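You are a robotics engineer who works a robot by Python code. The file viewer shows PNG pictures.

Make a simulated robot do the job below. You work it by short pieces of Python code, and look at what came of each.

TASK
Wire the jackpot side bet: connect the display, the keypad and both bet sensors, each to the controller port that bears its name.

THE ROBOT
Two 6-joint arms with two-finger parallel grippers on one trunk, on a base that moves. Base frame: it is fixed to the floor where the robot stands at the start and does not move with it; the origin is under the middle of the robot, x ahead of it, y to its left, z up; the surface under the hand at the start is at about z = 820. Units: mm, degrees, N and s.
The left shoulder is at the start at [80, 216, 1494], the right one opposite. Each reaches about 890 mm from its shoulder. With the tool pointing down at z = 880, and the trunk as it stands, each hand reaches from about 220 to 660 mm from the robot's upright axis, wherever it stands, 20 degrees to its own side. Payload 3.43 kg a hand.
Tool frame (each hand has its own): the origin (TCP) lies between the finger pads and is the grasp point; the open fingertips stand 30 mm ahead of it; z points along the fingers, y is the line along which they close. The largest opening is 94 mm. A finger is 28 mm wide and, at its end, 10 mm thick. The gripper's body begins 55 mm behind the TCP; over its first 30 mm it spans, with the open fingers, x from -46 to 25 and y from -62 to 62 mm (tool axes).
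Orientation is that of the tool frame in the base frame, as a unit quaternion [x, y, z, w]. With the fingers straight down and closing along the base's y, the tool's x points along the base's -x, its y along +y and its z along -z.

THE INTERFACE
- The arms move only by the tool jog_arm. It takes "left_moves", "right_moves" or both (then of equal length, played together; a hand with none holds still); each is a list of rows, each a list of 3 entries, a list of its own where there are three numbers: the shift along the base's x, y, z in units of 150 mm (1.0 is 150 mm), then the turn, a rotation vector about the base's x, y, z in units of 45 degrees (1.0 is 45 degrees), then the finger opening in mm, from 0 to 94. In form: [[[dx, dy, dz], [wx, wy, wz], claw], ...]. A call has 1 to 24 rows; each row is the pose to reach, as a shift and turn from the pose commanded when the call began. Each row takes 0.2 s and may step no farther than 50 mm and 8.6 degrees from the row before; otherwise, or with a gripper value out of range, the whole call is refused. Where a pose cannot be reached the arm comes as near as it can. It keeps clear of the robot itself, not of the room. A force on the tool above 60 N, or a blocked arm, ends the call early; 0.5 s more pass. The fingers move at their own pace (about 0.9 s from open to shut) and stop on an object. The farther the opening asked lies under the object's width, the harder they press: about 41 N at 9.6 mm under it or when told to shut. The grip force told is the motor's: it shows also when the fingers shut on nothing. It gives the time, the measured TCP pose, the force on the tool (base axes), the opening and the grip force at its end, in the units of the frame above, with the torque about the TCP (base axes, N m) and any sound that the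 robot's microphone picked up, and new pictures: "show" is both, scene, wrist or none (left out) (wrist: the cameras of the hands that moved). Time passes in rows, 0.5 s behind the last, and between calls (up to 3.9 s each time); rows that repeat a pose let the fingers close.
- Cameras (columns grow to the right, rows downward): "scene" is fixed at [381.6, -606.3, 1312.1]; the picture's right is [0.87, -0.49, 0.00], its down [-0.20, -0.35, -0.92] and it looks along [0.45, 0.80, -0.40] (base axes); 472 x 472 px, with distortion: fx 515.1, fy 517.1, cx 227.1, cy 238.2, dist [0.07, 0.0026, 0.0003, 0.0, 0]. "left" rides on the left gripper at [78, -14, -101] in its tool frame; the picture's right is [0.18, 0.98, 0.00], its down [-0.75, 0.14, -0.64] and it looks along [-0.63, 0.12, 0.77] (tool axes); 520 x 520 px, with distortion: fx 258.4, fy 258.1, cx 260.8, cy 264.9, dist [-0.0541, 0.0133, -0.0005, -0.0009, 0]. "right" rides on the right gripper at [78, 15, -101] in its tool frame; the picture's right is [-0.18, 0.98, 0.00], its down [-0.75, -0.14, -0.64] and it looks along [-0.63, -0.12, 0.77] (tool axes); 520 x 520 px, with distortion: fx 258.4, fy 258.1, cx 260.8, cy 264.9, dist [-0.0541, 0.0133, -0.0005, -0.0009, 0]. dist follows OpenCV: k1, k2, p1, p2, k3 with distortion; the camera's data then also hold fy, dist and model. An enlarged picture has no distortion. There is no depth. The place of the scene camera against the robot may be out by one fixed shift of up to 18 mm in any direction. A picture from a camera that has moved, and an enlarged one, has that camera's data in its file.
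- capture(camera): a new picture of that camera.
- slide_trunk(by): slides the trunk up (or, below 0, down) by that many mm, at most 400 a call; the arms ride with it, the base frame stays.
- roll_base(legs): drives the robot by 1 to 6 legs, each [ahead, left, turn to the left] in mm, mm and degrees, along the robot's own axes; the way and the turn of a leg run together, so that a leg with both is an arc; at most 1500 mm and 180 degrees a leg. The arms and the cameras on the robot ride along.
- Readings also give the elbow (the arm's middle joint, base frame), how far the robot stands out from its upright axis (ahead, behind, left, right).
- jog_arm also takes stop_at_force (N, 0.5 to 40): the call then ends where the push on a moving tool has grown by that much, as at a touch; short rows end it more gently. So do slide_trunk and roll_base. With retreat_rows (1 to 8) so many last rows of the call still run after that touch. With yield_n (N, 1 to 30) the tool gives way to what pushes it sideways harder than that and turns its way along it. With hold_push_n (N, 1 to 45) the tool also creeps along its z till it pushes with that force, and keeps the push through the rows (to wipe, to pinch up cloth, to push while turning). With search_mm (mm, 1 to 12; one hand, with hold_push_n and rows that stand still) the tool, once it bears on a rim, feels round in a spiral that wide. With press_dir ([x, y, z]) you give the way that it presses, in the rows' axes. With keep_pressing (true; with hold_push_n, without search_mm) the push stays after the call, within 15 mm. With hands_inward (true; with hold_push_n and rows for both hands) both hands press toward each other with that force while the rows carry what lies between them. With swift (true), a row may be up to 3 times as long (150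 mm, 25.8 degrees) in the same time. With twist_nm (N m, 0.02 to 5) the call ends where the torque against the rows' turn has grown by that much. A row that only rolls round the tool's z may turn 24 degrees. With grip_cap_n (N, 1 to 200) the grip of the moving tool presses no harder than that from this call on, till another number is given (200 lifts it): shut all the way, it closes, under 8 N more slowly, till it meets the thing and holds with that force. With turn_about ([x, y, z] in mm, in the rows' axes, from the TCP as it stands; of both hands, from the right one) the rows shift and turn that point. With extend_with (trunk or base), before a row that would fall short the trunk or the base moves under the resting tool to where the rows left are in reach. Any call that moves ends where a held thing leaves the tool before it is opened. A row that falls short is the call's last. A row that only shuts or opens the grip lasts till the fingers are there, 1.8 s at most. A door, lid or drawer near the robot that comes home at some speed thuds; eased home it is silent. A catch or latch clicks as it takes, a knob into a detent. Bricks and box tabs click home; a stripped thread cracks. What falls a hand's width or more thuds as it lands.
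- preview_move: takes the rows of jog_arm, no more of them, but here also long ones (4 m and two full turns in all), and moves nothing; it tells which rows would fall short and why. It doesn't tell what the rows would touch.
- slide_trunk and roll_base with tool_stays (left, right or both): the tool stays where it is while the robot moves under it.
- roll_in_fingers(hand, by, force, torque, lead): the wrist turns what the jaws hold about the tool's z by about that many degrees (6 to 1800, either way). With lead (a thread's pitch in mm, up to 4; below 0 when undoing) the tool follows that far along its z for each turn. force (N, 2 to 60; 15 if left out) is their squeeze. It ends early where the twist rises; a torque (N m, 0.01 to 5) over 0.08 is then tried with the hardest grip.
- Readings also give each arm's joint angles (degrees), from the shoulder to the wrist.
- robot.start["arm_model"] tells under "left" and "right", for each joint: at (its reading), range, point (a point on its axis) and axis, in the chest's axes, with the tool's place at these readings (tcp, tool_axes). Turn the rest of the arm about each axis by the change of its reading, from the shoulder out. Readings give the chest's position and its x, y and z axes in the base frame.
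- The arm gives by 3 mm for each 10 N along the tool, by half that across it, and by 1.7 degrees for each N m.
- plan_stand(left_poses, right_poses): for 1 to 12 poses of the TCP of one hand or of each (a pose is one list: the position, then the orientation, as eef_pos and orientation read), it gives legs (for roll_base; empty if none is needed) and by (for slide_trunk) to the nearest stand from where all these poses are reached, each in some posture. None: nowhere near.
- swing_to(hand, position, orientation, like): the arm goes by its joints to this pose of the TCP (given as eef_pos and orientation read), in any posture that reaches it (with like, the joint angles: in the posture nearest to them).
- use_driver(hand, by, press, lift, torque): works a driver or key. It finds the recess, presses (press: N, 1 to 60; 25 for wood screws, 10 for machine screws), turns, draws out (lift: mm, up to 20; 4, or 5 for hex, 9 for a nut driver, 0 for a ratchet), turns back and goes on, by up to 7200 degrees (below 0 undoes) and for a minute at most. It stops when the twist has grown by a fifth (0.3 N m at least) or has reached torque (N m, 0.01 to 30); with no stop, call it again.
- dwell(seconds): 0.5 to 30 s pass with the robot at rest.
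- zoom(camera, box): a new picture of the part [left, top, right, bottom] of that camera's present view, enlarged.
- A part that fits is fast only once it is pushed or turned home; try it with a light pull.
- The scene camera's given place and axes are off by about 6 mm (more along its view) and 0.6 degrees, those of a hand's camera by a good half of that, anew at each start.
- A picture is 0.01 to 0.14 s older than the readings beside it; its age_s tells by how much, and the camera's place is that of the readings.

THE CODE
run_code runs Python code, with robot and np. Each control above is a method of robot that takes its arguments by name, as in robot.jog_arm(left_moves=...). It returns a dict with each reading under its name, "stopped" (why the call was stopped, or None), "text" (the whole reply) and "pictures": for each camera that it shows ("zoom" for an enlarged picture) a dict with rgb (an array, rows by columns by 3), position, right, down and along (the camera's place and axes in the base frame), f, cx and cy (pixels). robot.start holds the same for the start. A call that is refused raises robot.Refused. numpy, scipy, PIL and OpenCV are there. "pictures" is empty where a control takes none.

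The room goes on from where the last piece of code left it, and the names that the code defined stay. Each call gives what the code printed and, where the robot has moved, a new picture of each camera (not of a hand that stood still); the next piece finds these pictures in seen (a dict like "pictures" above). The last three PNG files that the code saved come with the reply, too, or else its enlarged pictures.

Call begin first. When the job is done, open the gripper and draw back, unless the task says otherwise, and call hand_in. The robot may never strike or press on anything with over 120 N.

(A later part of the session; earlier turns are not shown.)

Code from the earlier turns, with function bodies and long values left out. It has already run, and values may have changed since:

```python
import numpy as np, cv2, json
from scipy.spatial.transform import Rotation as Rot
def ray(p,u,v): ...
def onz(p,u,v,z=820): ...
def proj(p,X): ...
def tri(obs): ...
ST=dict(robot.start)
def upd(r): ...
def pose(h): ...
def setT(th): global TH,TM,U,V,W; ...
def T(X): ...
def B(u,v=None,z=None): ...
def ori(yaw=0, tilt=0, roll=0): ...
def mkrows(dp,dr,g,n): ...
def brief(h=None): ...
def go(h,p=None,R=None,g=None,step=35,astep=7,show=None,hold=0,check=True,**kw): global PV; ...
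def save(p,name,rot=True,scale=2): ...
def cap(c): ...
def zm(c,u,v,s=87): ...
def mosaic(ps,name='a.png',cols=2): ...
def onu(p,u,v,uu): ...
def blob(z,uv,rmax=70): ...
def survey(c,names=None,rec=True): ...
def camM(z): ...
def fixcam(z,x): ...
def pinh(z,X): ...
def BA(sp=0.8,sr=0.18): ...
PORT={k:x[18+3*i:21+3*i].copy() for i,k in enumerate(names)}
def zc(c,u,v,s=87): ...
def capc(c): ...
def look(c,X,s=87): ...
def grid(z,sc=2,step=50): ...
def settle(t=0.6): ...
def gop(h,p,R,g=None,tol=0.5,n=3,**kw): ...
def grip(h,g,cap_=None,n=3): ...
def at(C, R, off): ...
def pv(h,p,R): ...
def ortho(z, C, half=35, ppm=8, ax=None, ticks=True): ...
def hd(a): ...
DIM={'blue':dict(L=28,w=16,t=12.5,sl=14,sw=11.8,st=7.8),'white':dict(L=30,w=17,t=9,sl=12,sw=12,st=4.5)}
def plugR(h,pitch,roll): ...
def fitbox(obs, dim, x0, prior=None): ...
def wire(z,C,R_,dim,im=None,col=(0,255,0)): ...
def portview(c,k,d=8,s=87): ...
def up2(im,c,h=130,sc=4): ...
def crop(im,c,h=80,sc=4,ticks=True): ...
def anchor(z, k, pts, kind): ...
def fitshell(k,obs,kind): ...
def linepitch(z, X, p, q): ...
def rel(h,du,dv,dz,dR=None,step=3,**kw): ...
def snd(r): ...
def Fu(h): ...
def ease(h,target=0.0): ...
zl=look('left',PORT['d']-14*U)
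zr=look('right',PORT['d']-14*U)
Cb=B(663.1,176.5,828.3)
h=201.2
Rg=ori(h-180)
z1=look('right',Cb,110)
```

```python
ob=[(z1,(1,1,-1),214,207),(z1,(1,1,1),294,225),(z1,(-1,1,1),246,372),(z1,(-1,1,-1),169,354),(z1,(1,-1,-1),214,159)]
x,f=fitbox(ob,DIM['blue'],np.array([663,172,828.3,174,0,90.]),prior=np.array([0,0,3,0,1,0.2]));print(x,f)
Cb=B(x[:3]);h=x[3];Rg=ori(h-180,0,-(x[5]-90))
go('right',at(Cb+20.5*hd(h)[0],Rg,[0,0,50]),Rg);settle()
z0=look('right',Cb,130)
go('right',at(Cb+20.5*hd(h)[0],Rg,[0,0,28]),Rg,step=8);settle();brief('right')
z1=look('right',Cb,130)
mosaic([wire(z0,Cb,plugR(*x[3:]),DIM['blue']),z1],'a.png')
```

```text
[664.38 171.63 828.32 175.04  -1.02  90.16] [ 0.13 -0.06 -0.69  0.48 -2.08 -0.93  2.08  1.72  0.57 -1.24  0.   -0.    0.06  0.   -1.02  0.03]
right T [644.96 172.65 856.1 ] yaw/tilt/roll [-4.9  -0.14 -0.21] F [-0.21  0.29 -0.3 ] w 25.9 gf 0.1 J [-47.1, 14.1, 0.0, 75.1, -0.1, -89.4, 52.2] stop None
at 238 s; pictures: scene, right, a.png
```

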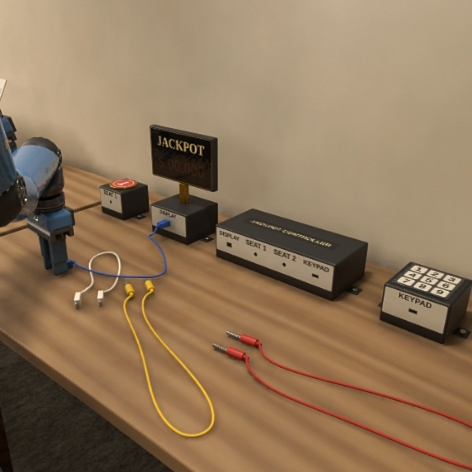

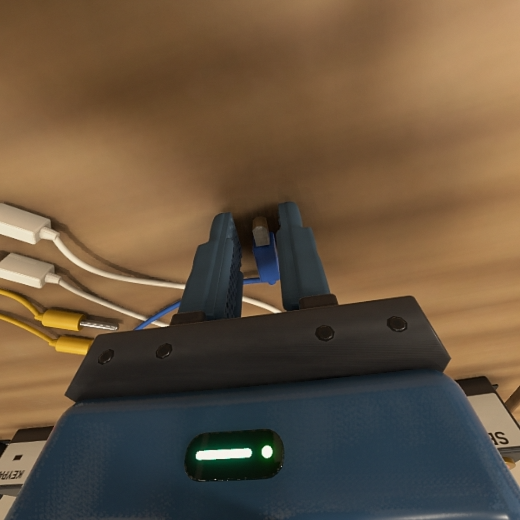

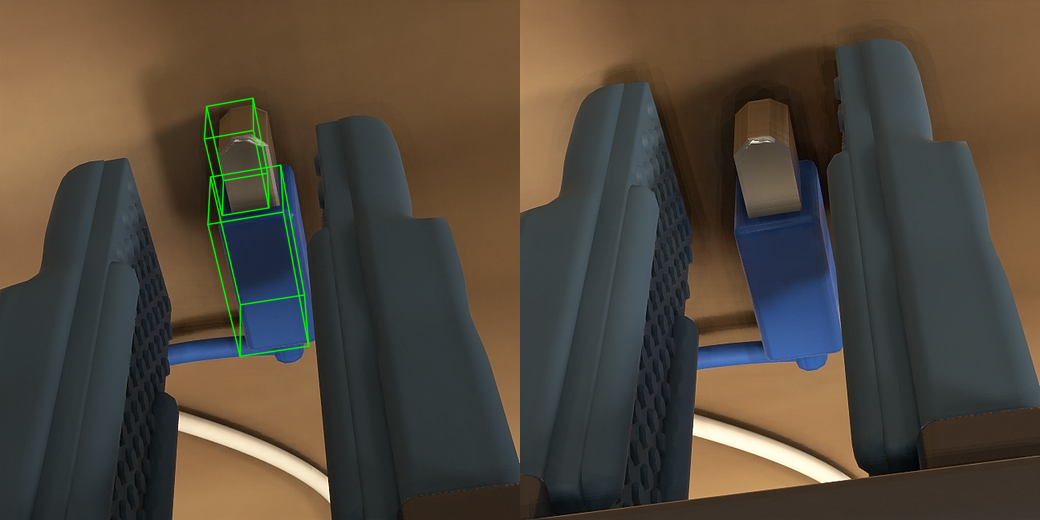

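```python
grip('right',0,25,n=7);brief('right')
go('right',pose('right')[0]+[0,0,75],step=20)
go('right',B(690,100,950),ori(85));brief('right')
HP=B(740,50,935)
RA=ori(0,0,45)*Rot.from_euler('z',180,degrees=True)
hh=-8
RA=Rot.from_euler('z',hh,degrees=True)*RA
go('right',at(HP,RA,[-20,0,28]),RA);settle();brief('right')
RB=ori(hh,0,-45)
grip('left',36,n=5)
go('left',at(HP-10*hd(hh)[0],RB,[0,0,22+60]),RB);settle();brief()
zl=look('left',HP,130);zr=look('right',HP,130)
pr,Rr_=pose('right');Cp=pr+Rr_.apply([-20,0,28])
mosaic([wire(zl,Cp,plugR(hh,0,-45),DIM['blue']),wire(zr,Cp,plugR(hh,0,-45),DIM['blue'])],'a.png')
```

```text
right T [645.51 172.99 856.1 ] yaw/tilt/roll [-4.9  -0.14 -0.21] F [-0.04 -0.41 -0.3 ] w 11.9 gf 23.8 J [-47.1, 14.2, 0.0, 74.9, -0.1, -89.3, 52.1] stop None
right T [688.89 100.   949.3 ] yaw/tilt/roll [84.97  0.18  0.14] F [-0.45 -0.36 -0.6 ] w 11.9 gf 23.9 J [-35.7, 11.9, 0.0, 95.3, 0.3, -107.1, -49.1] stop None
right T [756.04  28.46 955.2 ] yaw/tilt/roll [171.72   0.09 -45.19] F [ 0.04  0.41 -1.  ] w 11.9 gf 23.9 J [-4.8, 5.8, 0.0, 93.2, 43.8, -87.2, -164.3] stop None
left T [736.   106.88 991.6 ] yaw/tilt/roll [ -7.74  -0.35 -44.9 ] F [0.89 0.1  0.1 ] w 36.1 gf 0.0 J [-4.4, 9.7, 0.0, 94.8, 46.3, -102.9, 8.0] stop None
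right T [756.06  28.24 955.1 ] yaw/tilt/roll [171.72   0.09 -45.19] F [-0.1  -0.28 -0.6 ] w 11.9 gf 24.1 J [-4.8, 5.8, 0.0, 93.2, 43.8, -87.2, -164.3] stop None
at 253 s; pictures: scene, right, left, a.png
```

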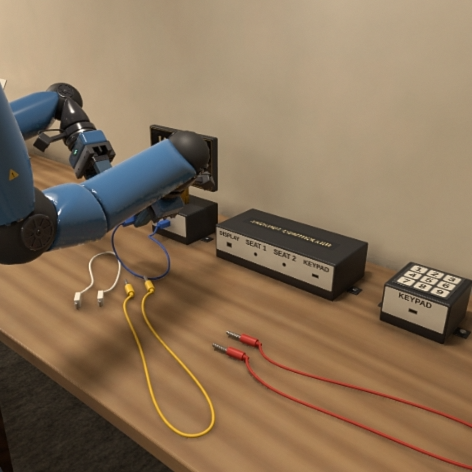

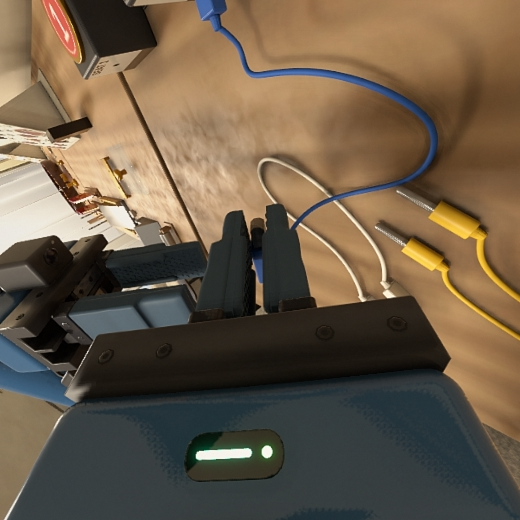

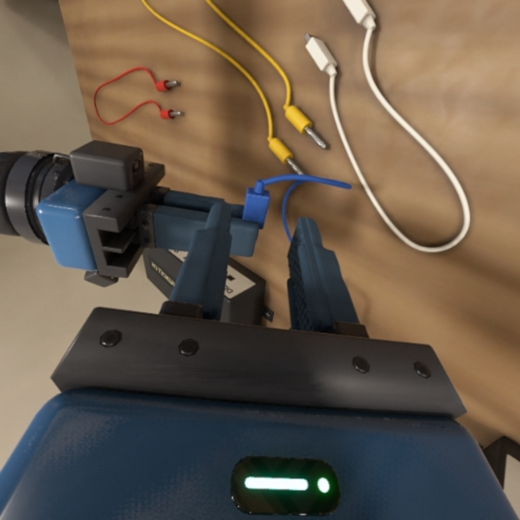

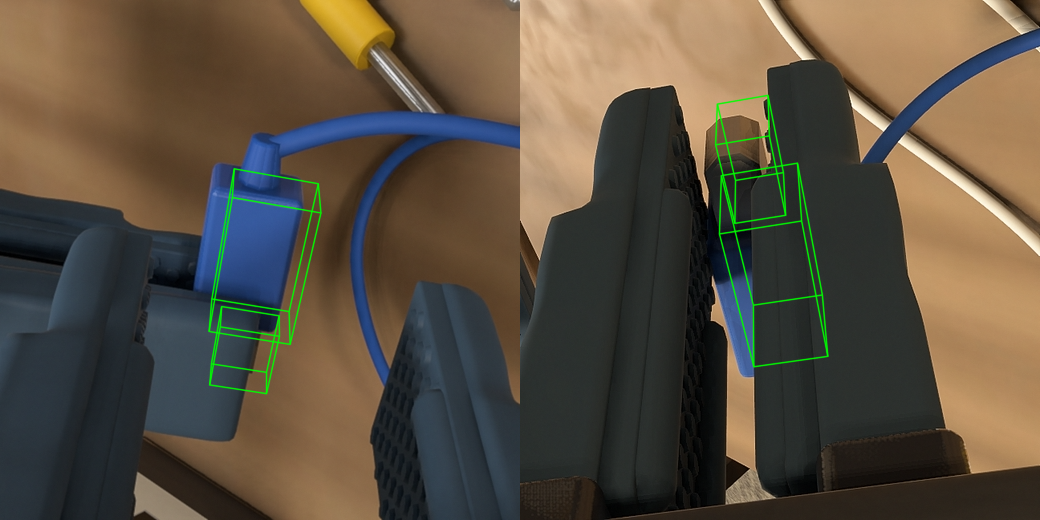

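```python
for c,z in(('left',zl),('right',zr)):
    p,R_=pose(c);print(c,R_.inv().apply(z['position']-p))
DIM['blue'].update(L=27,sl=13.5)
ob=[(zl,(-1,1,1),303,203),(zl,(-1,-1,1),210,190),(zl,(1,1,1),279,308),(zl,(1,-1,1),195,292),(zl,(-1,1,-1),302,179),(zl,(-1,-1,-1),215,164)]
x,f=fitbox(ob,DIM['blue'],np.r_[T(Cp),hh,0,-45.],prior=np.array([1,1,1,1,1,1]));print(x,T(Cp),f)
Cf=B(x[:3])
tgt=at(Cf-9*hd(hh)[0],RB,[0,0,22])
r=go('left',tgt-RB.apply([0,0,22]),RB,step=12);settle()
zl=look('left',Cf,160);zr=look('right',Cf,160)
r=go('left',tgt,RB,step=4,stop_at_force=4);settle();brief()
zl2=look('left',Cf,160);zr2=look('right',Cf,160)
mosaic([zl,zr,zl2,zr2],'a.png')
pl,Rl=pose('left');pr,Rr_=pose('right');print('axial gap',(pr-pl)@hd(hh)[0]-28)
```

```text
left [ 80.26 -14.64 -97.1 ]
right [  82.81   14.16 -104.44]
[738.65  42.53 931.25 -12.98  -6.05 -44.07] [739.08  50.76 935.39] [-4.91  1.03  5.1  -0.44 -5.58  7.68  3.   11.34 -2.4  -9.24  5.11 -8.35 -0.43 -8.23 -4.14 -4.98 -6.05  0.93]
STOPPED stopped in row 6 (left hand): the force on the tool changed by as much as was asked (hand on the other arm); the commanded pose now lies on the row's line, as far along as the tool got
left T [733.41  65.3  952.3 ] yaw/tilt/roll [ -7.89   0.06 -45.19] F [ 0.74  0.26 -0.8 ] w 36.1 gf 0.1 J [-10.1, 9.5, 0.0, 87.9, 45.3, -93.7, 6.7] stop None
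right T [756.63  28.35 955.1 ] yaw/tilt/roll [171.72   0.09 -45.19] F [ 0.19 -0.92 -1.1 ] w 11.9 gf 23.7 J [-4.7, 5.8, 0.0, 93.2, 43.8, -87.2, -164.4] stop None
axial gap 0.13870808660793088
at 257 s; pictures: scene, left, a.png
```

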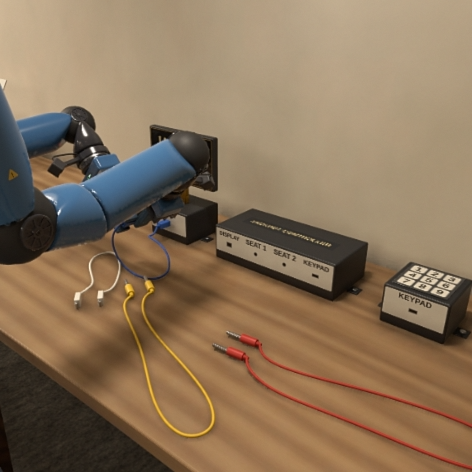

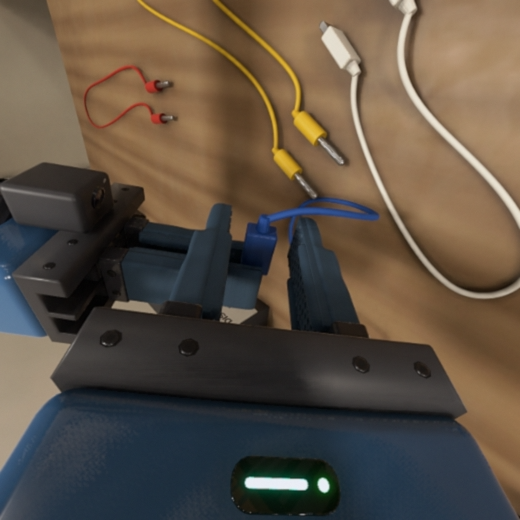

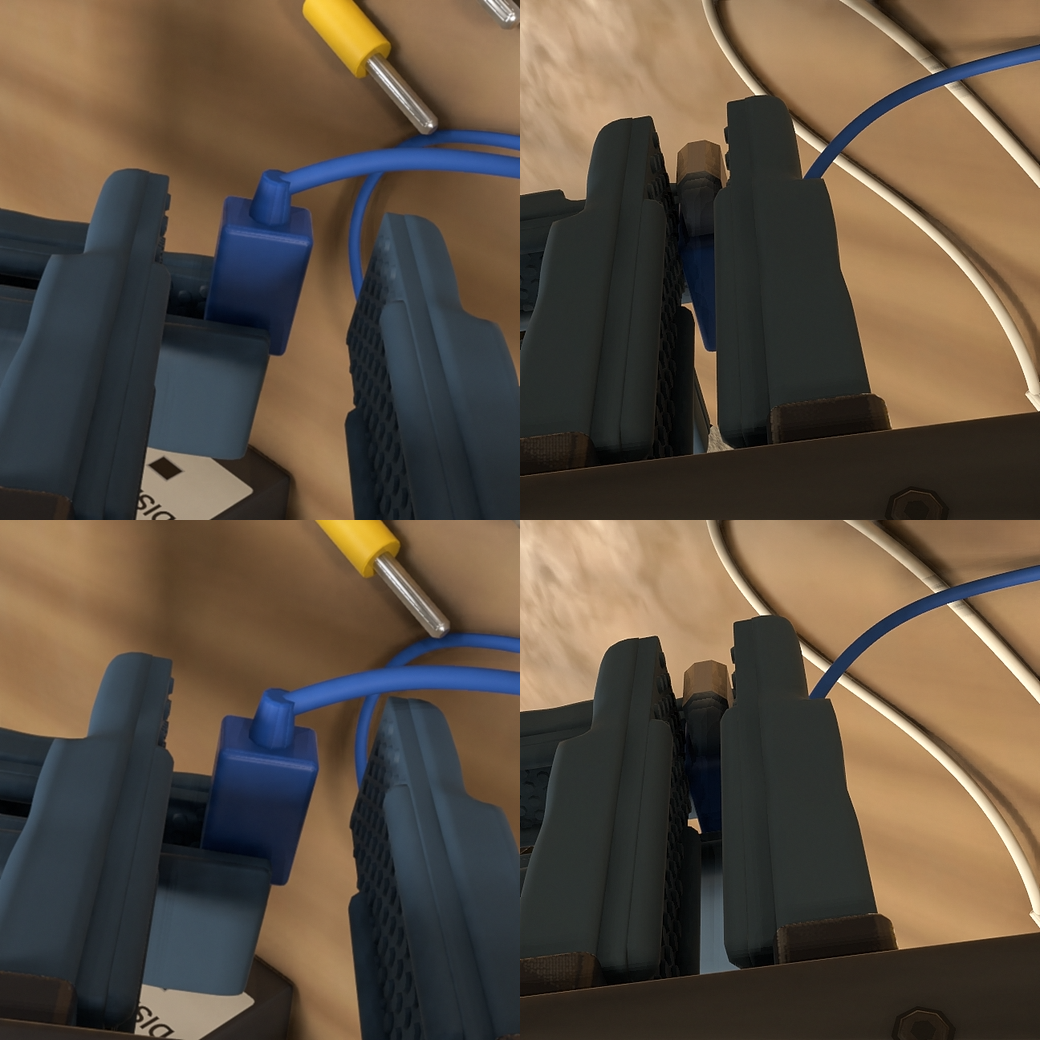

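```python
go('left',pose('left')[0]-3*hd(hh)[0],check=False);settle();brief()
pl,Rl=pose('left');pr,Rr_=pose('right');print('axial gap',(pr-pl)@hd(hh)[0]-28)
Cp=pr+Rr_.apply([-21,0,25.5]);print('plug in left frame',Rl.inv().apply(Cp-pl))
zl=look('left',Cp,130)
mosaic([zl,wire(zl,Cp,plugR(hh,0,-45),DIM['blue'])],'a.png')
```

```text
left T [731.96  65.41 952.1 ] yaw/tilt/roll [ -7.89   0.06 -45.19] F [ 0.23  1.19 -0.3 ] w 36.1 gf 0.0 J [-10.1, 9.1, 0.0, 88.4, 45.3, -93.8, 6.7] stop None
right T [756.6   28.25 955.1 ] yaw/tilt/roll [171.72   0.09 -45.19] F [ 0.4  -0.36  0.6 ] w 11.9 gf 23.8 J [-4.7, 5.8, 0.0, 93.2, 43.8, -87.2, -164.4] stop None
axial gap 1.5704809357636051
plug in left frame [-8.57 -0.12 21.33]
at 258 s; pictures: scene, a.png
```

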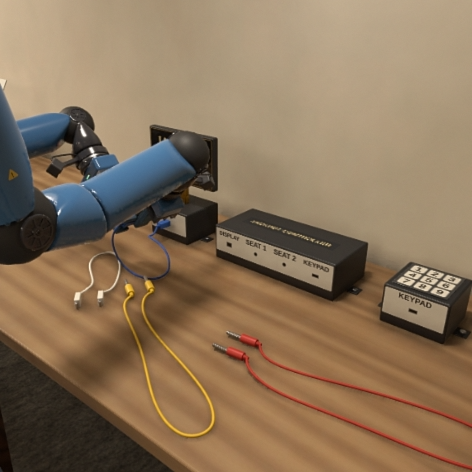

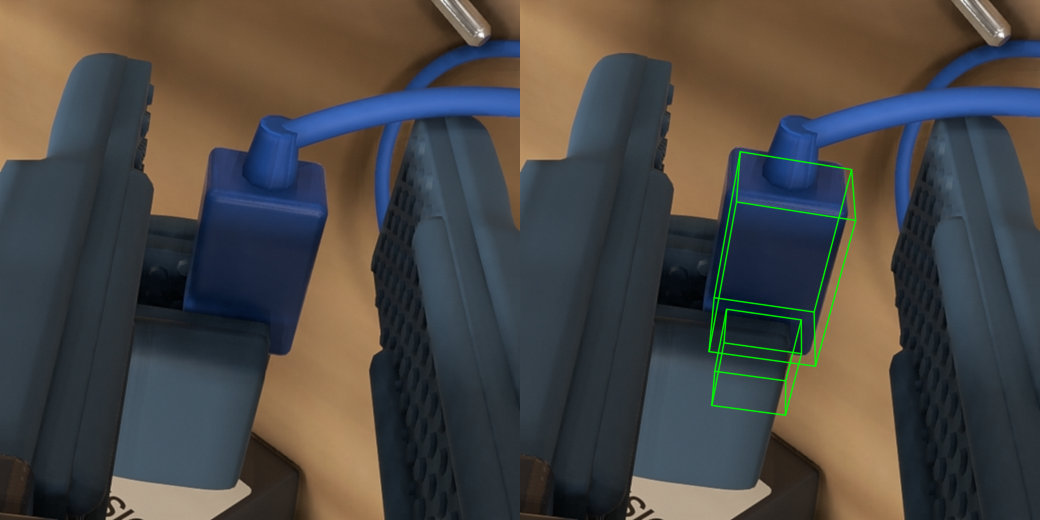

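```python
go('left',pose('left')[0]-1.5*hd(hh)[0],check=False);settle()
grip('left',0,200,n=7);brief()
grip('right',30,200,n=4);brief()
pr,Rr_=pose('right')
go('right',pr-Rr_.apply([0,0,70])+6*hd(hh)[0],step=12);settle();brief()
go('right',B(740,-150,990),ori(90,10));
go('right',B(720,-200,980),ori(20,20),g=70);settle()
r=upd(robot.roll_base(legs=[[20,-170,0]],tool_stays='left'));settle();brief();print(T(ST['chest position']))
```

```text
left T [728.61  65.58 952.4 ] yaw/tilt/roll [ -7.59  -0.41 -44.9 ] F [-0.42 -1.13  2.4 ] w 15.8 gf 40.9 J [-10.3, 8.9, 0.0, 88.8, 45.0, -94.1, 7.2] stop None
right T [756.52  28.6  954.8 ] yaw/tilt/roll [171.72   0.09 -45.19] F [-0.27  1.27 -0.4 ] w 11.9 gf 23.8 J [-4.8, 5.7, 0.0, 93.1, 43.8, -87.1, -164.4] stop None
left T [728.55  65.71 952.2 ] yaw/tilt/roll [ -7.53  -0.56 -44.89] F [-0.52  0.62  0.3 ] w 15.7 gf 41.5 J [-10.3, 8.9, 0.0, 88.8, 45.0, -94.1, 7.3] stop None
right T [756.83  28.59 955.5 ] yaw/tilt/roll [171.72   0.09 -45.19] F [-0.34  0.23 -0.9 ] w 30.2 gf 0.0 J [-4.7, 5.8, 0.0, 93.2, 43.8, -87.2, -164.3] stop None
left T [728.55  65.71 952.2 ] yaw/tilt/roll [ -7.53  -0.56 -44.89] F [ 0.17 -0.7  -0.2 ] w 15.7 gf 41.4 J [-10.3, 8.9, 0.0, 88.8, 45.0, -94.1, 7.3] stop None
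right T [ 755.88  -23.83 1005.9 ] yaw/tilt/roll [171.87   0.03 -45.19] F [-0.11 -1.45 -1.2 ] w 30.2 gf 0.0 J [2.7, 6.4, 0.0, 101.5, 45.6, -98.6, -163.2] stop None
left T [727.8   65.99 952.4 ] yaw/tilt/roll [ -7.39  -0.6  -44.77] F [ 0.02  0.63 -0.3 ] w 15.7 gf 40.7 J [14.0, 6.5, 0.0, 91.8, 44.6, -111.7, -9.8] stop None
right T [ 739.43 -370.67  981.5 ] yaw/tilt/roll [20.3  19.85 -0.1 ] F [ 0.73 -0.06  0.2 ] w 70.0 gf 0.0 J [13.5, -3.9, 0.0, 117.7, 10.8, -96.8, -30.6] stop None
[ 285.03 -104.27 1443.1 ]
at 276 s; pictures: scene, right, left
```

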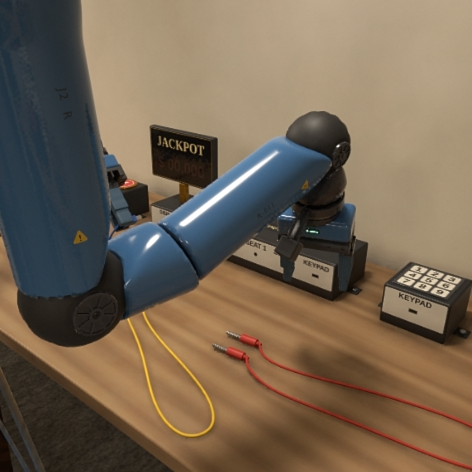

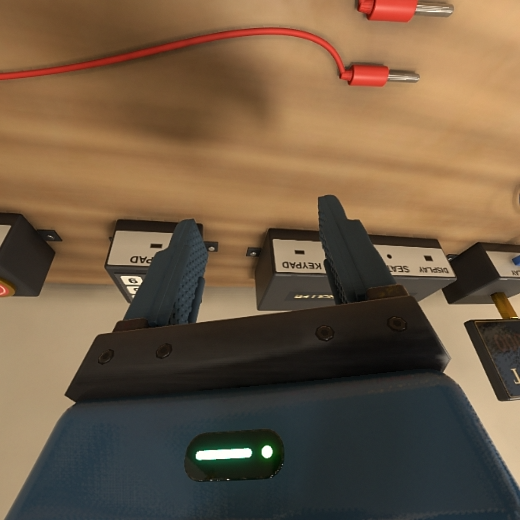

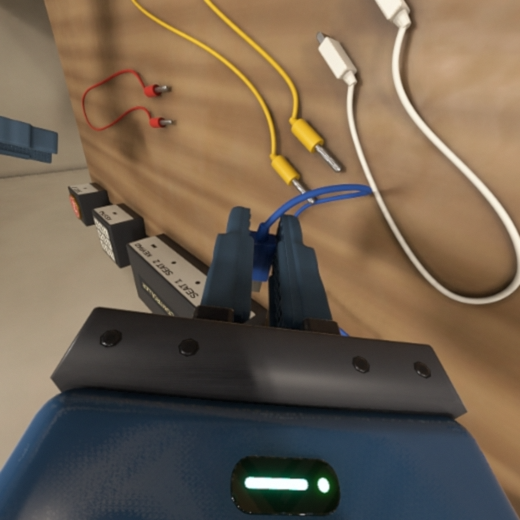

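```python
R0=ori(0);OFF=np.array([-38.5,0,21.3])
go('left',B(790,-40,935),R0)
go('left',at(PORT['cd']-25*U,R0,OFF),R0,step=15);settle()
pc=T(PORT['cd'])
go('right',B(790,pc[1]-160,930),ori(60,30,0));go('right',B(815,pc[1]-122,900),ori(70,35,0))
gop('left',at(PORT['cd']-6*U,R0,OFF),R0,n=0,step=6);settle();brief()
zl=look('left',PORT['cd']-5*U);zr=look('right',PORT['cd']-5*U)
mosaic([crop(zr,(260,260)),crop(zl,(280,280))],'a.png')
```

```text
left T [861.77 -67.91 884.5 ] yaw/tilt/roll [ 0.43 -0.02 -0.11] F [-0.17 -0.47 -0.9 ] w 15.7 gf 40.3 J [-19.9, 30.3, 0.0, 55.4, 0.1, -85.7, 20.0] stop None
right T [ 816.83 -189.68  898.8 ] yaw/tilt/roll [70.18 34.9   0.19] F [ 0.2  -0.61  1.  ] w 70.0 gf 0.0 J [-2.6, 9.1, 0.0, 83.2, 32.5, -79.3, -69.7] stop None
at 285 s; pictures: scene, right, left, a.png
```

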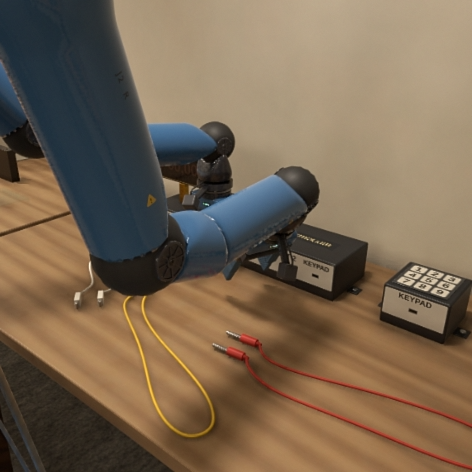

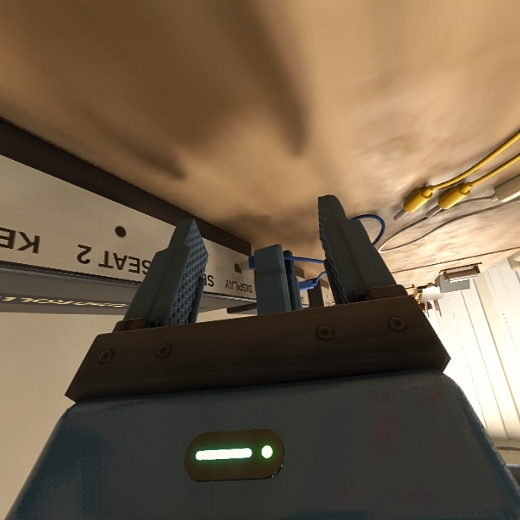

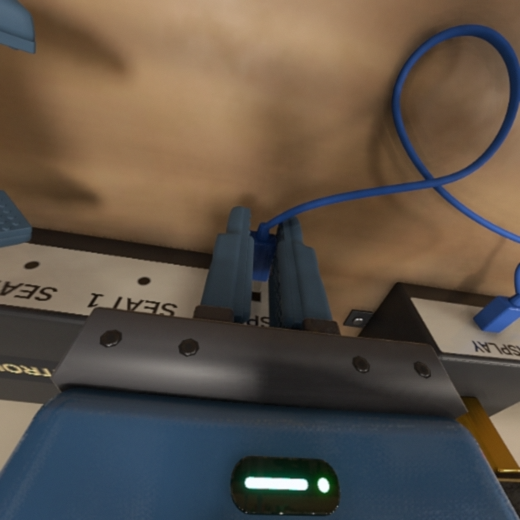

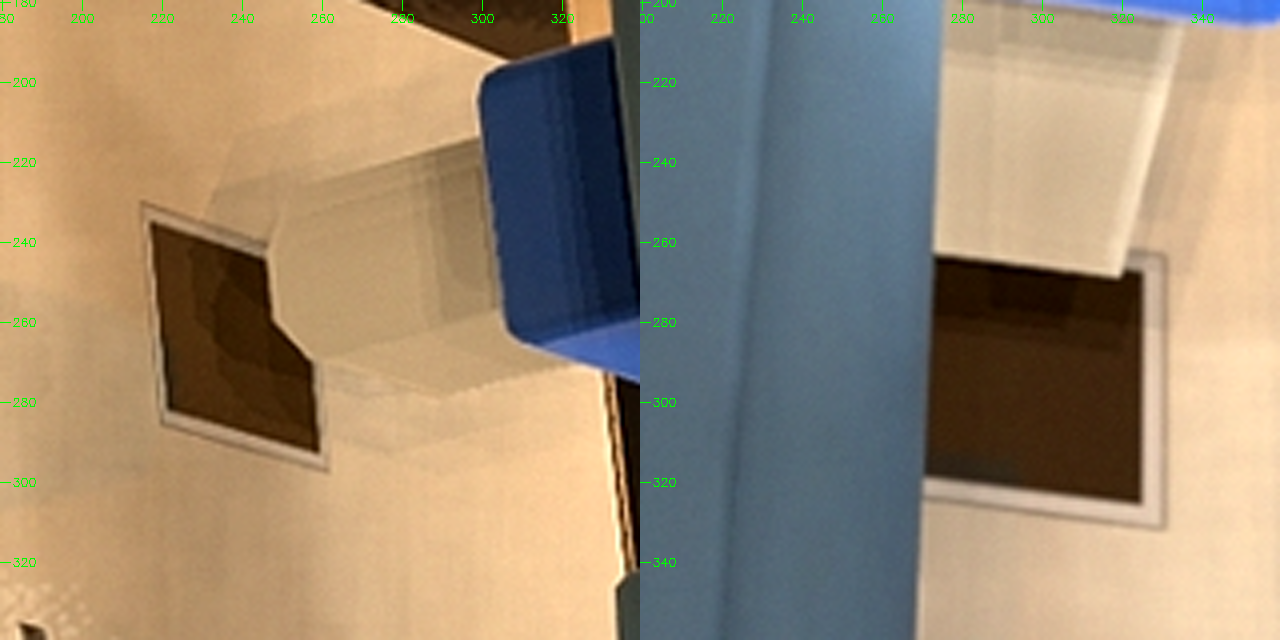

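```python
ar=anchor(zr,'cd',[((-1,-1),217,235),((-1,1),221,282),((1,1),259,292.5)],'blue')
al=anchor(zl,'cd',[((1,1),324.5,325),((1,-1),325,267)],'blue')
e=fitshell('cd',[(ar,(-1,1),258,269),(ar,(-1,-1),253,225),(ar,(1,1),292,278),(al,(1,1),319,268)],'blue')
print(linepitch(ar,PORT['cd']+(e[1]-5.9)*V,(304,257),(258,269)),linepitch(ar,PORT['cd']+(e[1]-5.9)*V,(299,214),(253,225)))
rel('left',-e[0]-4.5,-e[1],-e[2]);brief('left')
zl=look('left',PORT['cd']-5*U);zr=look('right',PORT['cd']-5*U)
mosaic([crop(zr,(260,260)),crop(zl,(280,280))],'a.png')
```

```text
cam shift [-0.74 -1.57  0.44] res [-0.32 -0.51 -0.04 -0.06  0.37  0.59]
cam shift [-0.19 -1.44  0.82] res [ 0.05  0.24 -0.07 -0.25]
shell rel port [-8.48 -1.5   0.1 ] res [-0.91 -0.78  0.1   1.98 -0.93  0.93  0.52 -1.52]
0.17080160778599646 -1.645414814373827
left T [865.94 -66.15 884.3 ] yaw/tilt/roll [ 0.43 -0.02 -0.11] F [-0.14 -0.38  0.4 ] w 15.7 gf 40.8 J [-19.6, 31.0, 0.0, 54.2, 0.1, -85.2, 19.7] stop None
at 286 s; pictures: scene, left, a.png
```

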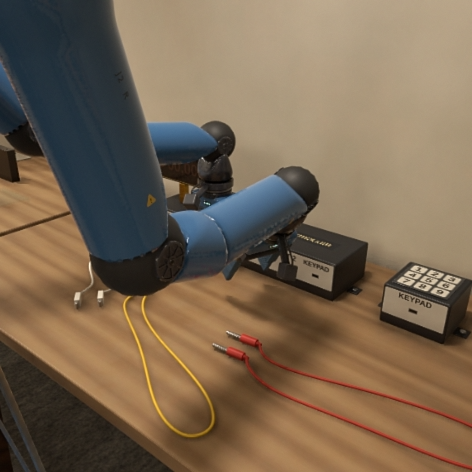

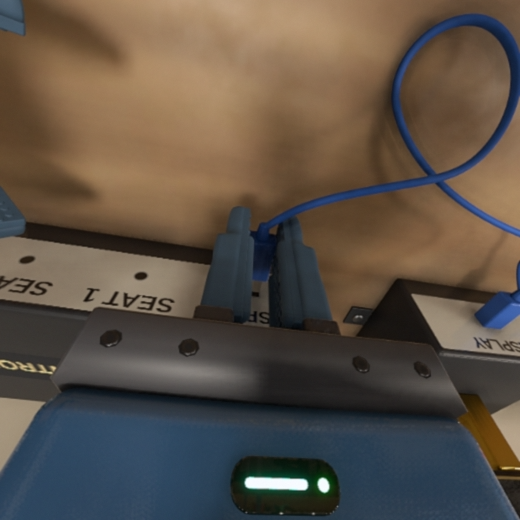

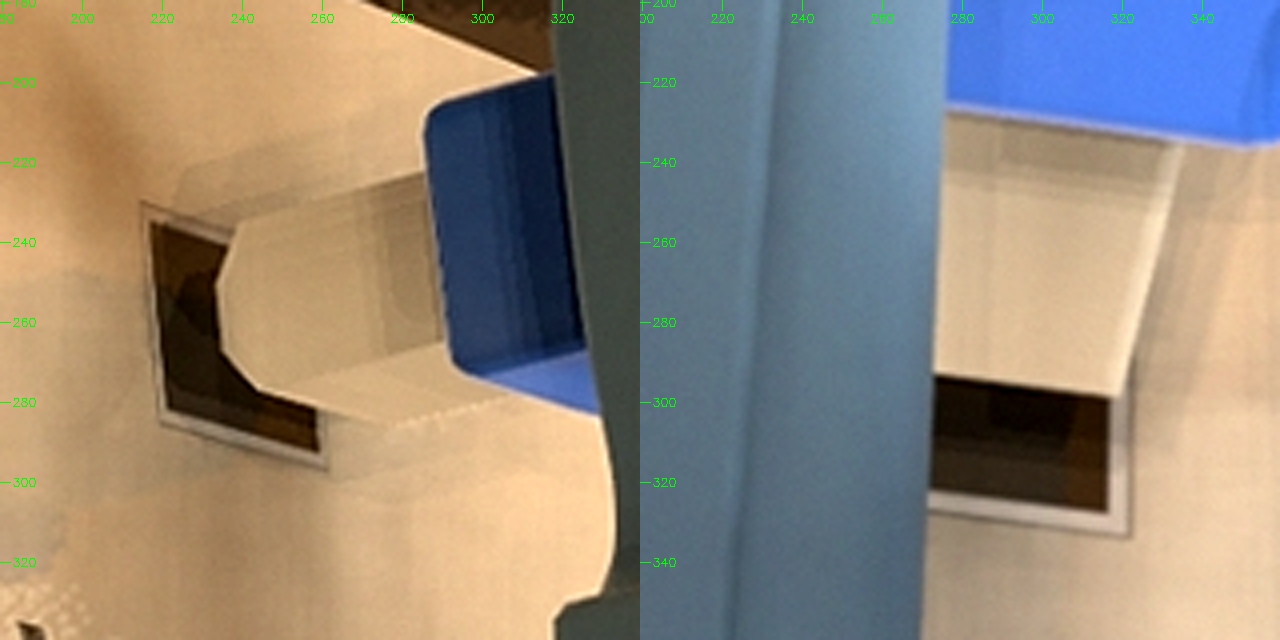

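```python
ar=anchor(zr,'cd',[((-1,-1),217,235),((-1,1),221,282),((1,1),259,292.5)],'blue')
al=anchor(zl,'cd',[((1,1),316.5,327.5)],'blue')
e=fitshell('cd',[(ar,(-1,1),244,276.5),(ar,(-1,-1),239,234),(ar,(1,1),278,286),(al,(1,1),318.5,299)],'blue')
def home(h,n=8,lim=17):
    for i in range(n):
        r=rel(h,2.5,0,0,step=0.6,stop_at_force=18);snd(r);brief(h)
        if Fu(h)<-lim or r['stopped']: break
if max(abs(e[1]),abs(e[2]))<0.8:
    rel('left',0,-e[1],-e[2])
    r=rel('left',12,0,0,step=0.8,stop_at_force=8);snd(r);brief('left')
    if not r['stopped']: home('left')
    zl=look('left',PORT['cd']-8*U);zr=look('right',PORT['cd']-8*U)
    mosaic([zr,zl],'a.png')
```

```text
cam shift [-0.65 -1.62  0.44] res [-0.32 -0.51 -0.05 -0.06  0.37  0.59]
cam shift [ 0.14 -0.61  0.04] res [-0.01  0.  ]
shell rel port [-4.36  0.12  0.42] res [-0.94 -0.19  0.21  1.47 -0.84  0.62  0.47 -1.34]
left T [874.69 -65.54 884.3 ] yaw/tilt/roll [ 0.32 -0.45  0.08] F [-5.03 -0.91  0.6 ] w 15.7 gf 40.9 J [-19.2, 33.7, 0.0, 49.5, 0.2, -83.5, 19.2] stop None
left T [875.29 -65.66 884.  ] yaw/tilt/roll [ 0.32 -0.36 -0.05] F [-7.8  -0.63  1.9 ] w 15.7 gf 40.5 J [-19.1, 34.0, 0.0, 48.8, 0.2, -83.2, 19.1] stop None
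left T [877.53 -65.95 885.2 ] yaw/tilt/roll [ 0.09 -0.58 -0.01] F [-10.05  -0.65   0.4 ] w 15.7 gf 41.1 J [-19.1, 34.4, 0.0, 48.3, 0.2, -83.1, 19.0] stop None
   >> ['heard: snap']
left T [881.42 -64.94 884.  ] yaw/tilt/roll [ 0.09 -0.47 -0.03] F [-8.89 -0.12  0.9 ] w 15.7 gf 40.9 J [-19.0, 35.2, 0.0, 46.7, 0.2, -82.3, 18.9] stop None
left T [880.72 -65.96 884.8 ] yaw/tilt/roll [ 0.09 -0.58 -0.01] F [-11.57  -0.73   1.3 ] w 15.7 gf 41.3 J [-18.9, 35.8, 0.0, 45.7, 0.2, -82.0, 18.8] stop None
left T [880.82 -66.   884.8 ] yaw/tilt/roll [ 0.32 -0.58 -0.01] F [-18.96  -1.09   4.8 ] w 15.7 gf 40.9 J [-18.9, 36.2, 0.0, 44.8, 0.3, -81.7, 18.8] stop None
at 300 s; pictures: scene, left, a.png
```

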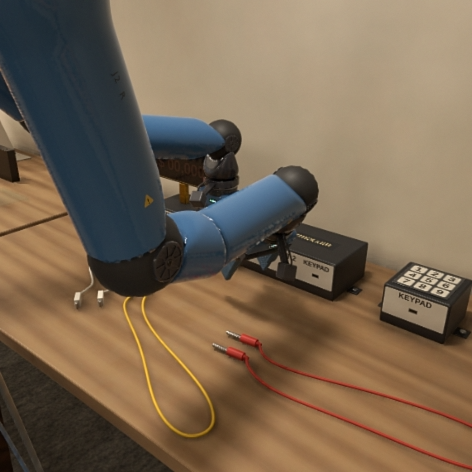

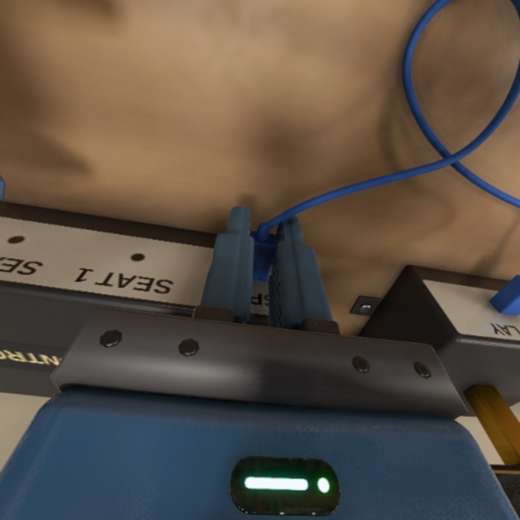

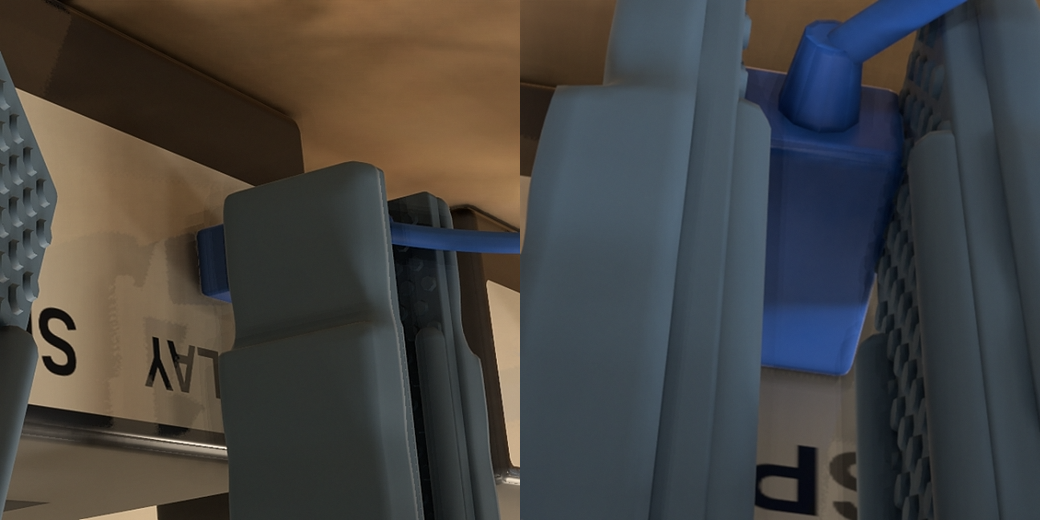

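```python
ease('left',3.5)
grip('left',28,n=4)
rel('left',0,0,30,step=8);rel('left',-15,0,45,step=15)
zr=look('right',PORT['cd']-14*U)
go('right',B(780,-230,960),ori(50,25,0));go('right',B(720,-330,980),ori(0,15,0))
go('left',B(680,30,960),ori(0),g=60);settle();brief()
mosaic([zr],'a.png',1)
```

```text
left T [880.72 -65.96 884.8 ] yaw/tilt/roll [ 0.21 -0.45  0.08] F [-15.86  -1.38   3.6 ] w 15.7 gf 41.2 J [-18.9, 35.9, 0.0, 45.4, 0.3, -81.9, 18.8] stop None
left T [880.63 -65.93 884.7 ] yaw/tilt/roll [ 0.21 -0.36 -0.05] F [-6.59 -1.4   0.9 ] w 15.7 gf 40.9 J [-18.9, 35.2, 0.0, 46.8, 0.2, -82.3, 18.9] stop None
left T [880.5  -65.99 884.5 ] yaw/tilt/roll [ 0.32 -0.    0.  ] F [-3.7   0.09  1.2 ] w 15.7 gf 40.9 J [-19.0, 34.9, 0.0, 47.4, 0.1, -82.3, 19.0] stop None
left T [880.41 -65.95 884.4 ] yaw/tilt/roll [ 0.21  0.09 -0.13] F [ 3.25 -1.31 -0.3 ] w 15.7 gf 41.5 J [-19.1, 34.3, 0.0, 48.5, 0.1, -82.6, 19.0] stop None
left T [682.    32.39 960.7 ] yaw/tilt/roll [-0.26  0.13  0.09] F [ 1.8  -0.03 -0.3 ] w 59.5 gf 0.0 J [-14.3, -2.7, 0.0, 114.8, -0.2, -112.1, 13.7] stop None
right T [ 720.35 -330.88  979.5 ] yaw/tilt/roll [ 0.19 15.58  0.22] F [ 0.57  0.11 -1.1 ] w 70.0 gf 0.1 J [2.4, -6.5, 0.0, 121.0, 0.9, -99.1, -2.0] stop None
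at 317 s; pictures: scene, right, left, a.png
```

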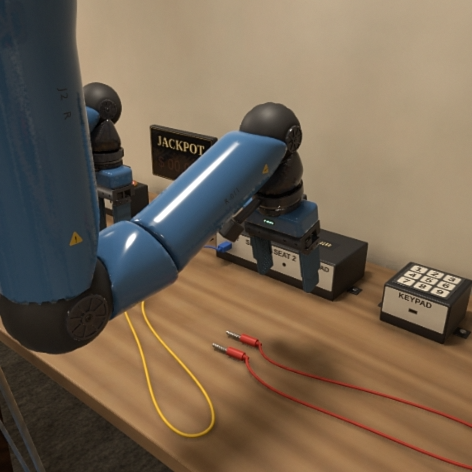

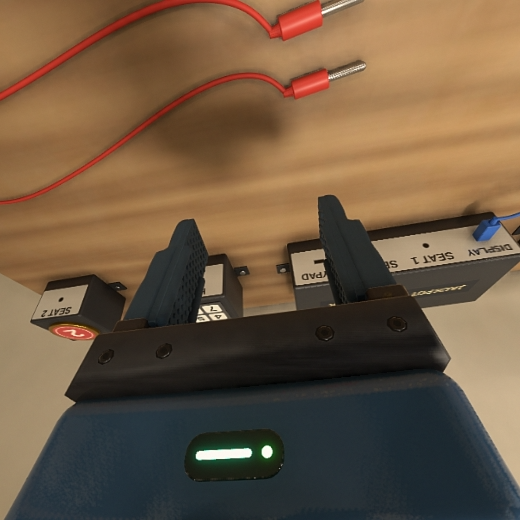

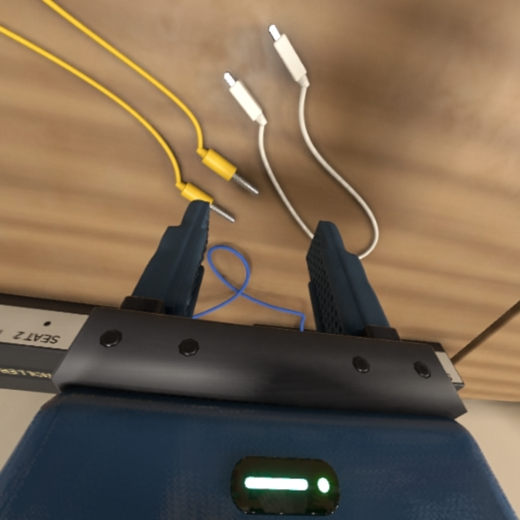

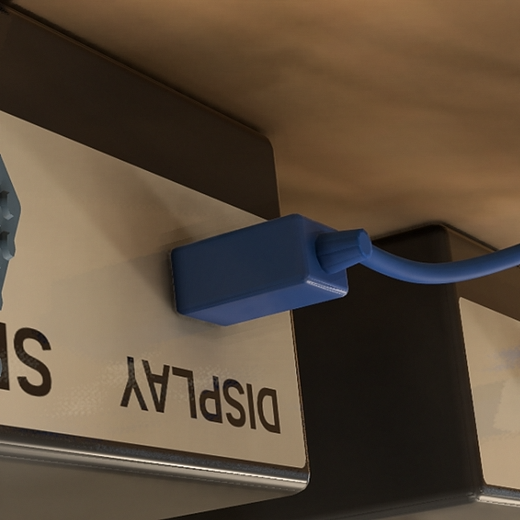

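```python
p=capc('left')
W1=onz(p,290,60,836);W2=onz(p,246,102,836);print(T(W1),T(W2))
za=look('left',(W1+W2)/2,110)
go('left',B(640,20,925),ori(-75))
go('left',B(625,10,905),ori(-147),g=60);settle();brief('left')
zb1=look('left',W1-[0,0,8],100);zb2=look('left',W2-[0,0,8],100)
mosaic([za,zb1,zb2],'a.png',3)
```

```text
[600.66  35.64 836.  ] [631.25   9.39 836.  ]
left T [623.97   9.83 905.  ] yaw/tilt/roll [-146.45   -0.26    0.  ] F [-0.24 -0.66  0.  ] w 59.5 gf 0.1 J [-21.6, -12.0, 0.0, 113.6, -0.2, -101.6, -125.2] stop None
at 322 s; pictures: scene, left, a.png
```

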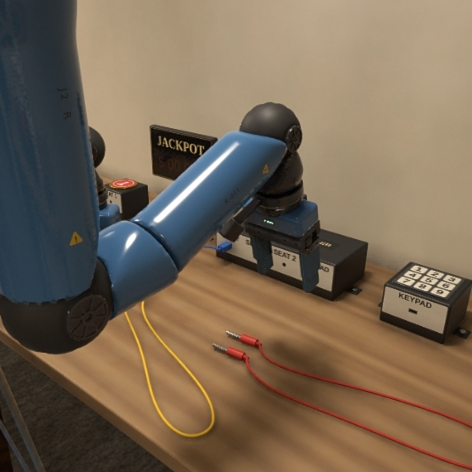

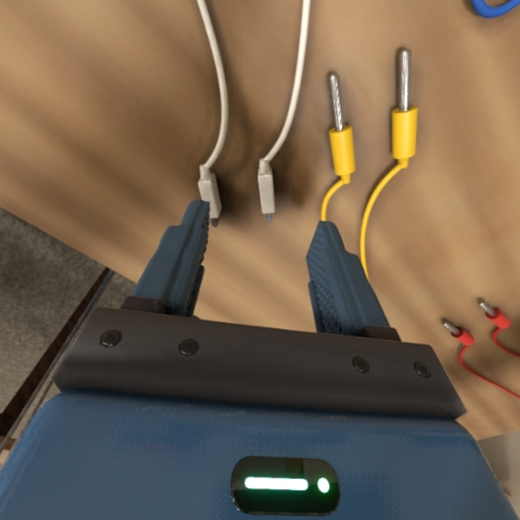

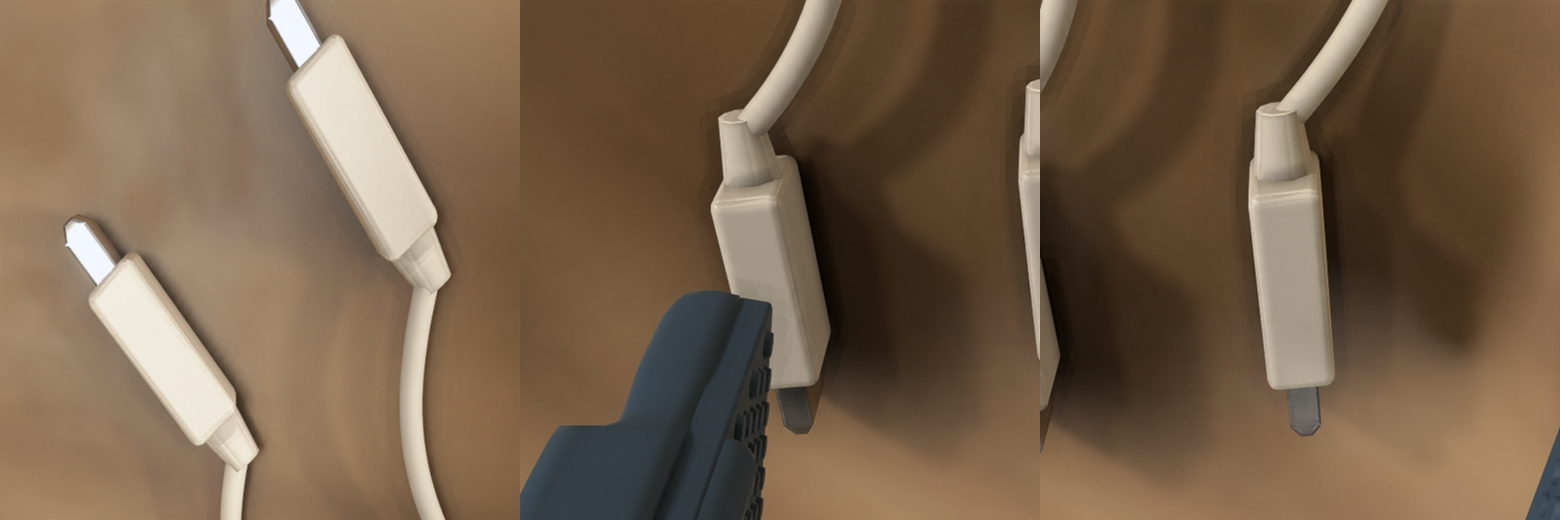

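```python
ob2=[(za,(1,1,-1),87,299),(za,(1,1,1),133,251),(za,(-1,1,1),238,409),(za,(-1,1,-1),196,448),(zb2,(-1,1,1),209,204),(zb2,(-1,1,-1),281,200),(zb2,(1,1,1),228,391),(zb2,(1,1,-1),296,387),(zb2,(-1,-1,-1),278,152)]
for i,j in [(0,7),(1,6),(2,4),(3,5)]:
    X,e=tri([(ob2[i][0],*ob2[i][2:]),(ob2[j][0],*ob2[j][2:])]);print(ob2[i][1],T(X),e)
print('tip',T(tri([(za,73,222),(zb2,267,436)])[0]))
DIM['white'].update(L=32,w=17,t=9.5,sl=11)
x2,f=fitbox(ob2,DIM['white'],np.array([631,9,828.5,-140,0,90.]),prior=np.array([0,0,1,0,1,1]));print(x2,f)
ob1=[(za,(1,1,-1),289,82),(za,(1,1,1),340,34),(za,(-1,1,1),439,218),(za,(-1,1,-1),392,261),(zb1,(-1,1,1),190,208),(zb1,(-1,1,-1),259,200),(zb1,(1,1,-1),297,386),(zb1,(-1,-1,-1),274,155),(zb1,(1,-1,-1),312,330)]
x1,f=fitbox(ob1,DIM['white'],np.array([600,35,828.5,-140,0,90.]),prior=np.array([0,0,1,0,1,1]));print(x1,f)
mosaic([wire(za,B(x1[:3]),plugR(*x1[3:]),DIM['white'],wire(za,B(x2[:3]),plugR(*x2[3:]),DIM['white'])),wire(zb1,B(x1[:3]),plugR(*x1[3:]),DIM['white']),wire(zb2,B(x2[:3]),plugR(*x2[3:]),DIM['white'])],'a.png',3)
```

```text
(1, 1, -1) [624.98  -3.69 838.31] [0.19, 0.19]
(1, 1, 1) [617.69   2.63 837.77] [0.0, 0.0]
(-1, 1, 1) [635.6   22.87 839.39] [0.26, 0.26]
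(-1, 1, -1) [642.4   16.86 840.03] [0.31, 0.31]
tip [615.78  -7.09 836.14]
[ 631.22   10.55  831.31 -130.12  -13.51   91.99] [ -6.95 -16.89 -11.7  -13.36   6.98   8.46   7.54   8.55  -0.91   1.66   0.23  -0.44   5.06   7.26   0.48   6.83   1.48 -27.89   0.     0.     2.81   0.
 -13.51   1.99]
[ 600.39   36.29  831.01 -131.99   -9.29   89.66] [-11.12 -16.27 -11.27 -20.68   8.27  12.93   5.39  14.45  -3.42  -3.64  -1.67  -0.94   8.38  11.06  -2.63 -22.16   3.12  -2.13   0.     0.     2.51   0.
  -9.29  -0.34]
at 322 s; pictures: a.png
```

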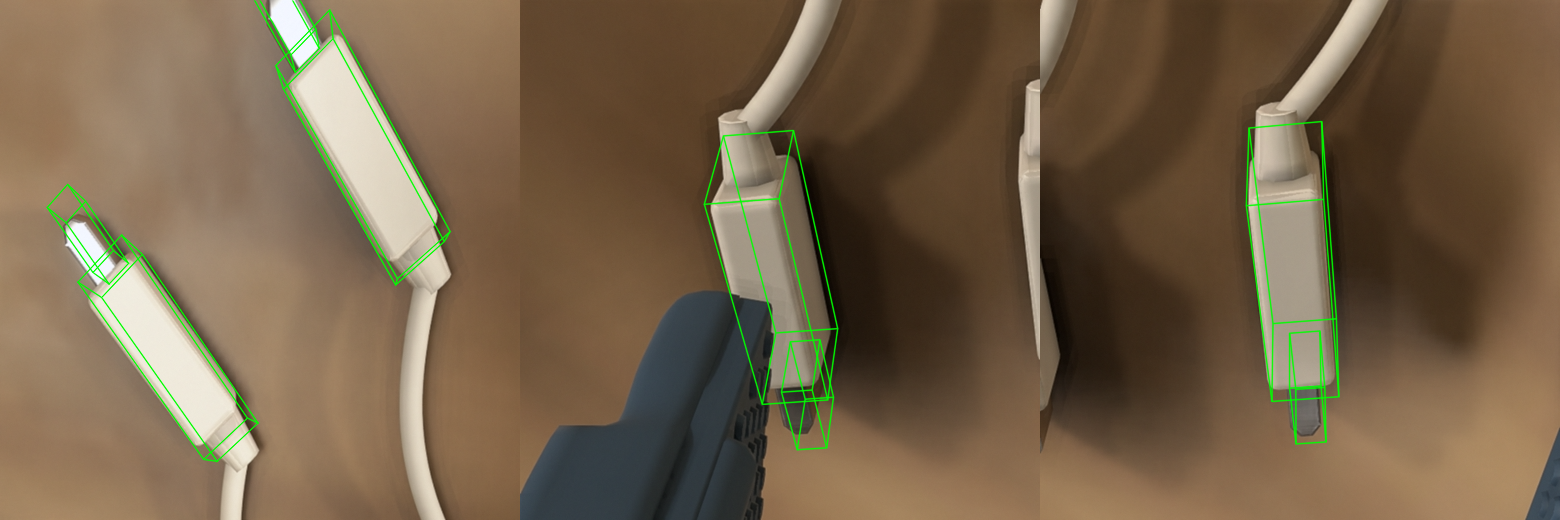

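```python
for w in (16,17,18):
    DIM['white'].update(L=27.3,w=w,t=9.5,sl=9)
    x2,f=fitbox(ob2,DIM['white'],np.array([631,9,829.5,-130,0,90.]),prior=np.array([0,0,0,0,1,1]));print(w,x2,np.abs(f[:18]).mean())
    x1,f=fitbox(ob1,DIM['white'],np.array([600,35,829.5,-130,0,90.]),prior=np.array([0,0,0,0,1,1]));print(w,x1,np.abs(f[:18]).mean())
DIM['white']['w']=16.5
h=x2[3];Rg=ori(h);Cb=B(x2[0],x2[1],828.6)
grip('left',24,n=5)
go('left',at(Cb,Rg,[0,0,52]),Rg);settle()
z0=look('left',Cb,130)
go('left',at(Cb,Rg,[0,0,26]),Rg,step=8);settle();brief('left')
z1=look('left',Cb,130)
mosaic([wire(z0,Cb,plugR(h,0,90),DIM['white']),wire(z1,Cb,plugR(h,0,90),DIM['white'])],'a.png')
```

```text
16 [ 630.33    9.94  831.2  -130.92   -1.92   90.04] 1.4650161001432436
16 [ 599.72   36.1   830.4  -131.39   -1.43   89.36] 1.2805643032107872
17 [ 630.27    9.87  830.74 -130.97   -1.3    90.05] 1.634906373871039
17 [ 599.58   36.05  830.08 -131.3    -0.49   88.8 ] 1.2137400599589858
18 [ 630.2     9.79  830.27 -131.03   -0.62   90.05] 1.8017636753600956
18 [ 599.42   35.99  829.73 -131.2     0.42   88.28] 1.2416833695740257
left T [630.16   9.56 855.5 ] yaw/tilt/roll [-131.08    0.04    0.25] F [-1.05 -0.25  0.1 ] w 23.5 gf 0.0 J [-20.9, -11.4, 0.0, 104.3, 0.1, -92.7, -110.5] stop None
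at 327 s; pictures: scene, left, a.png
```

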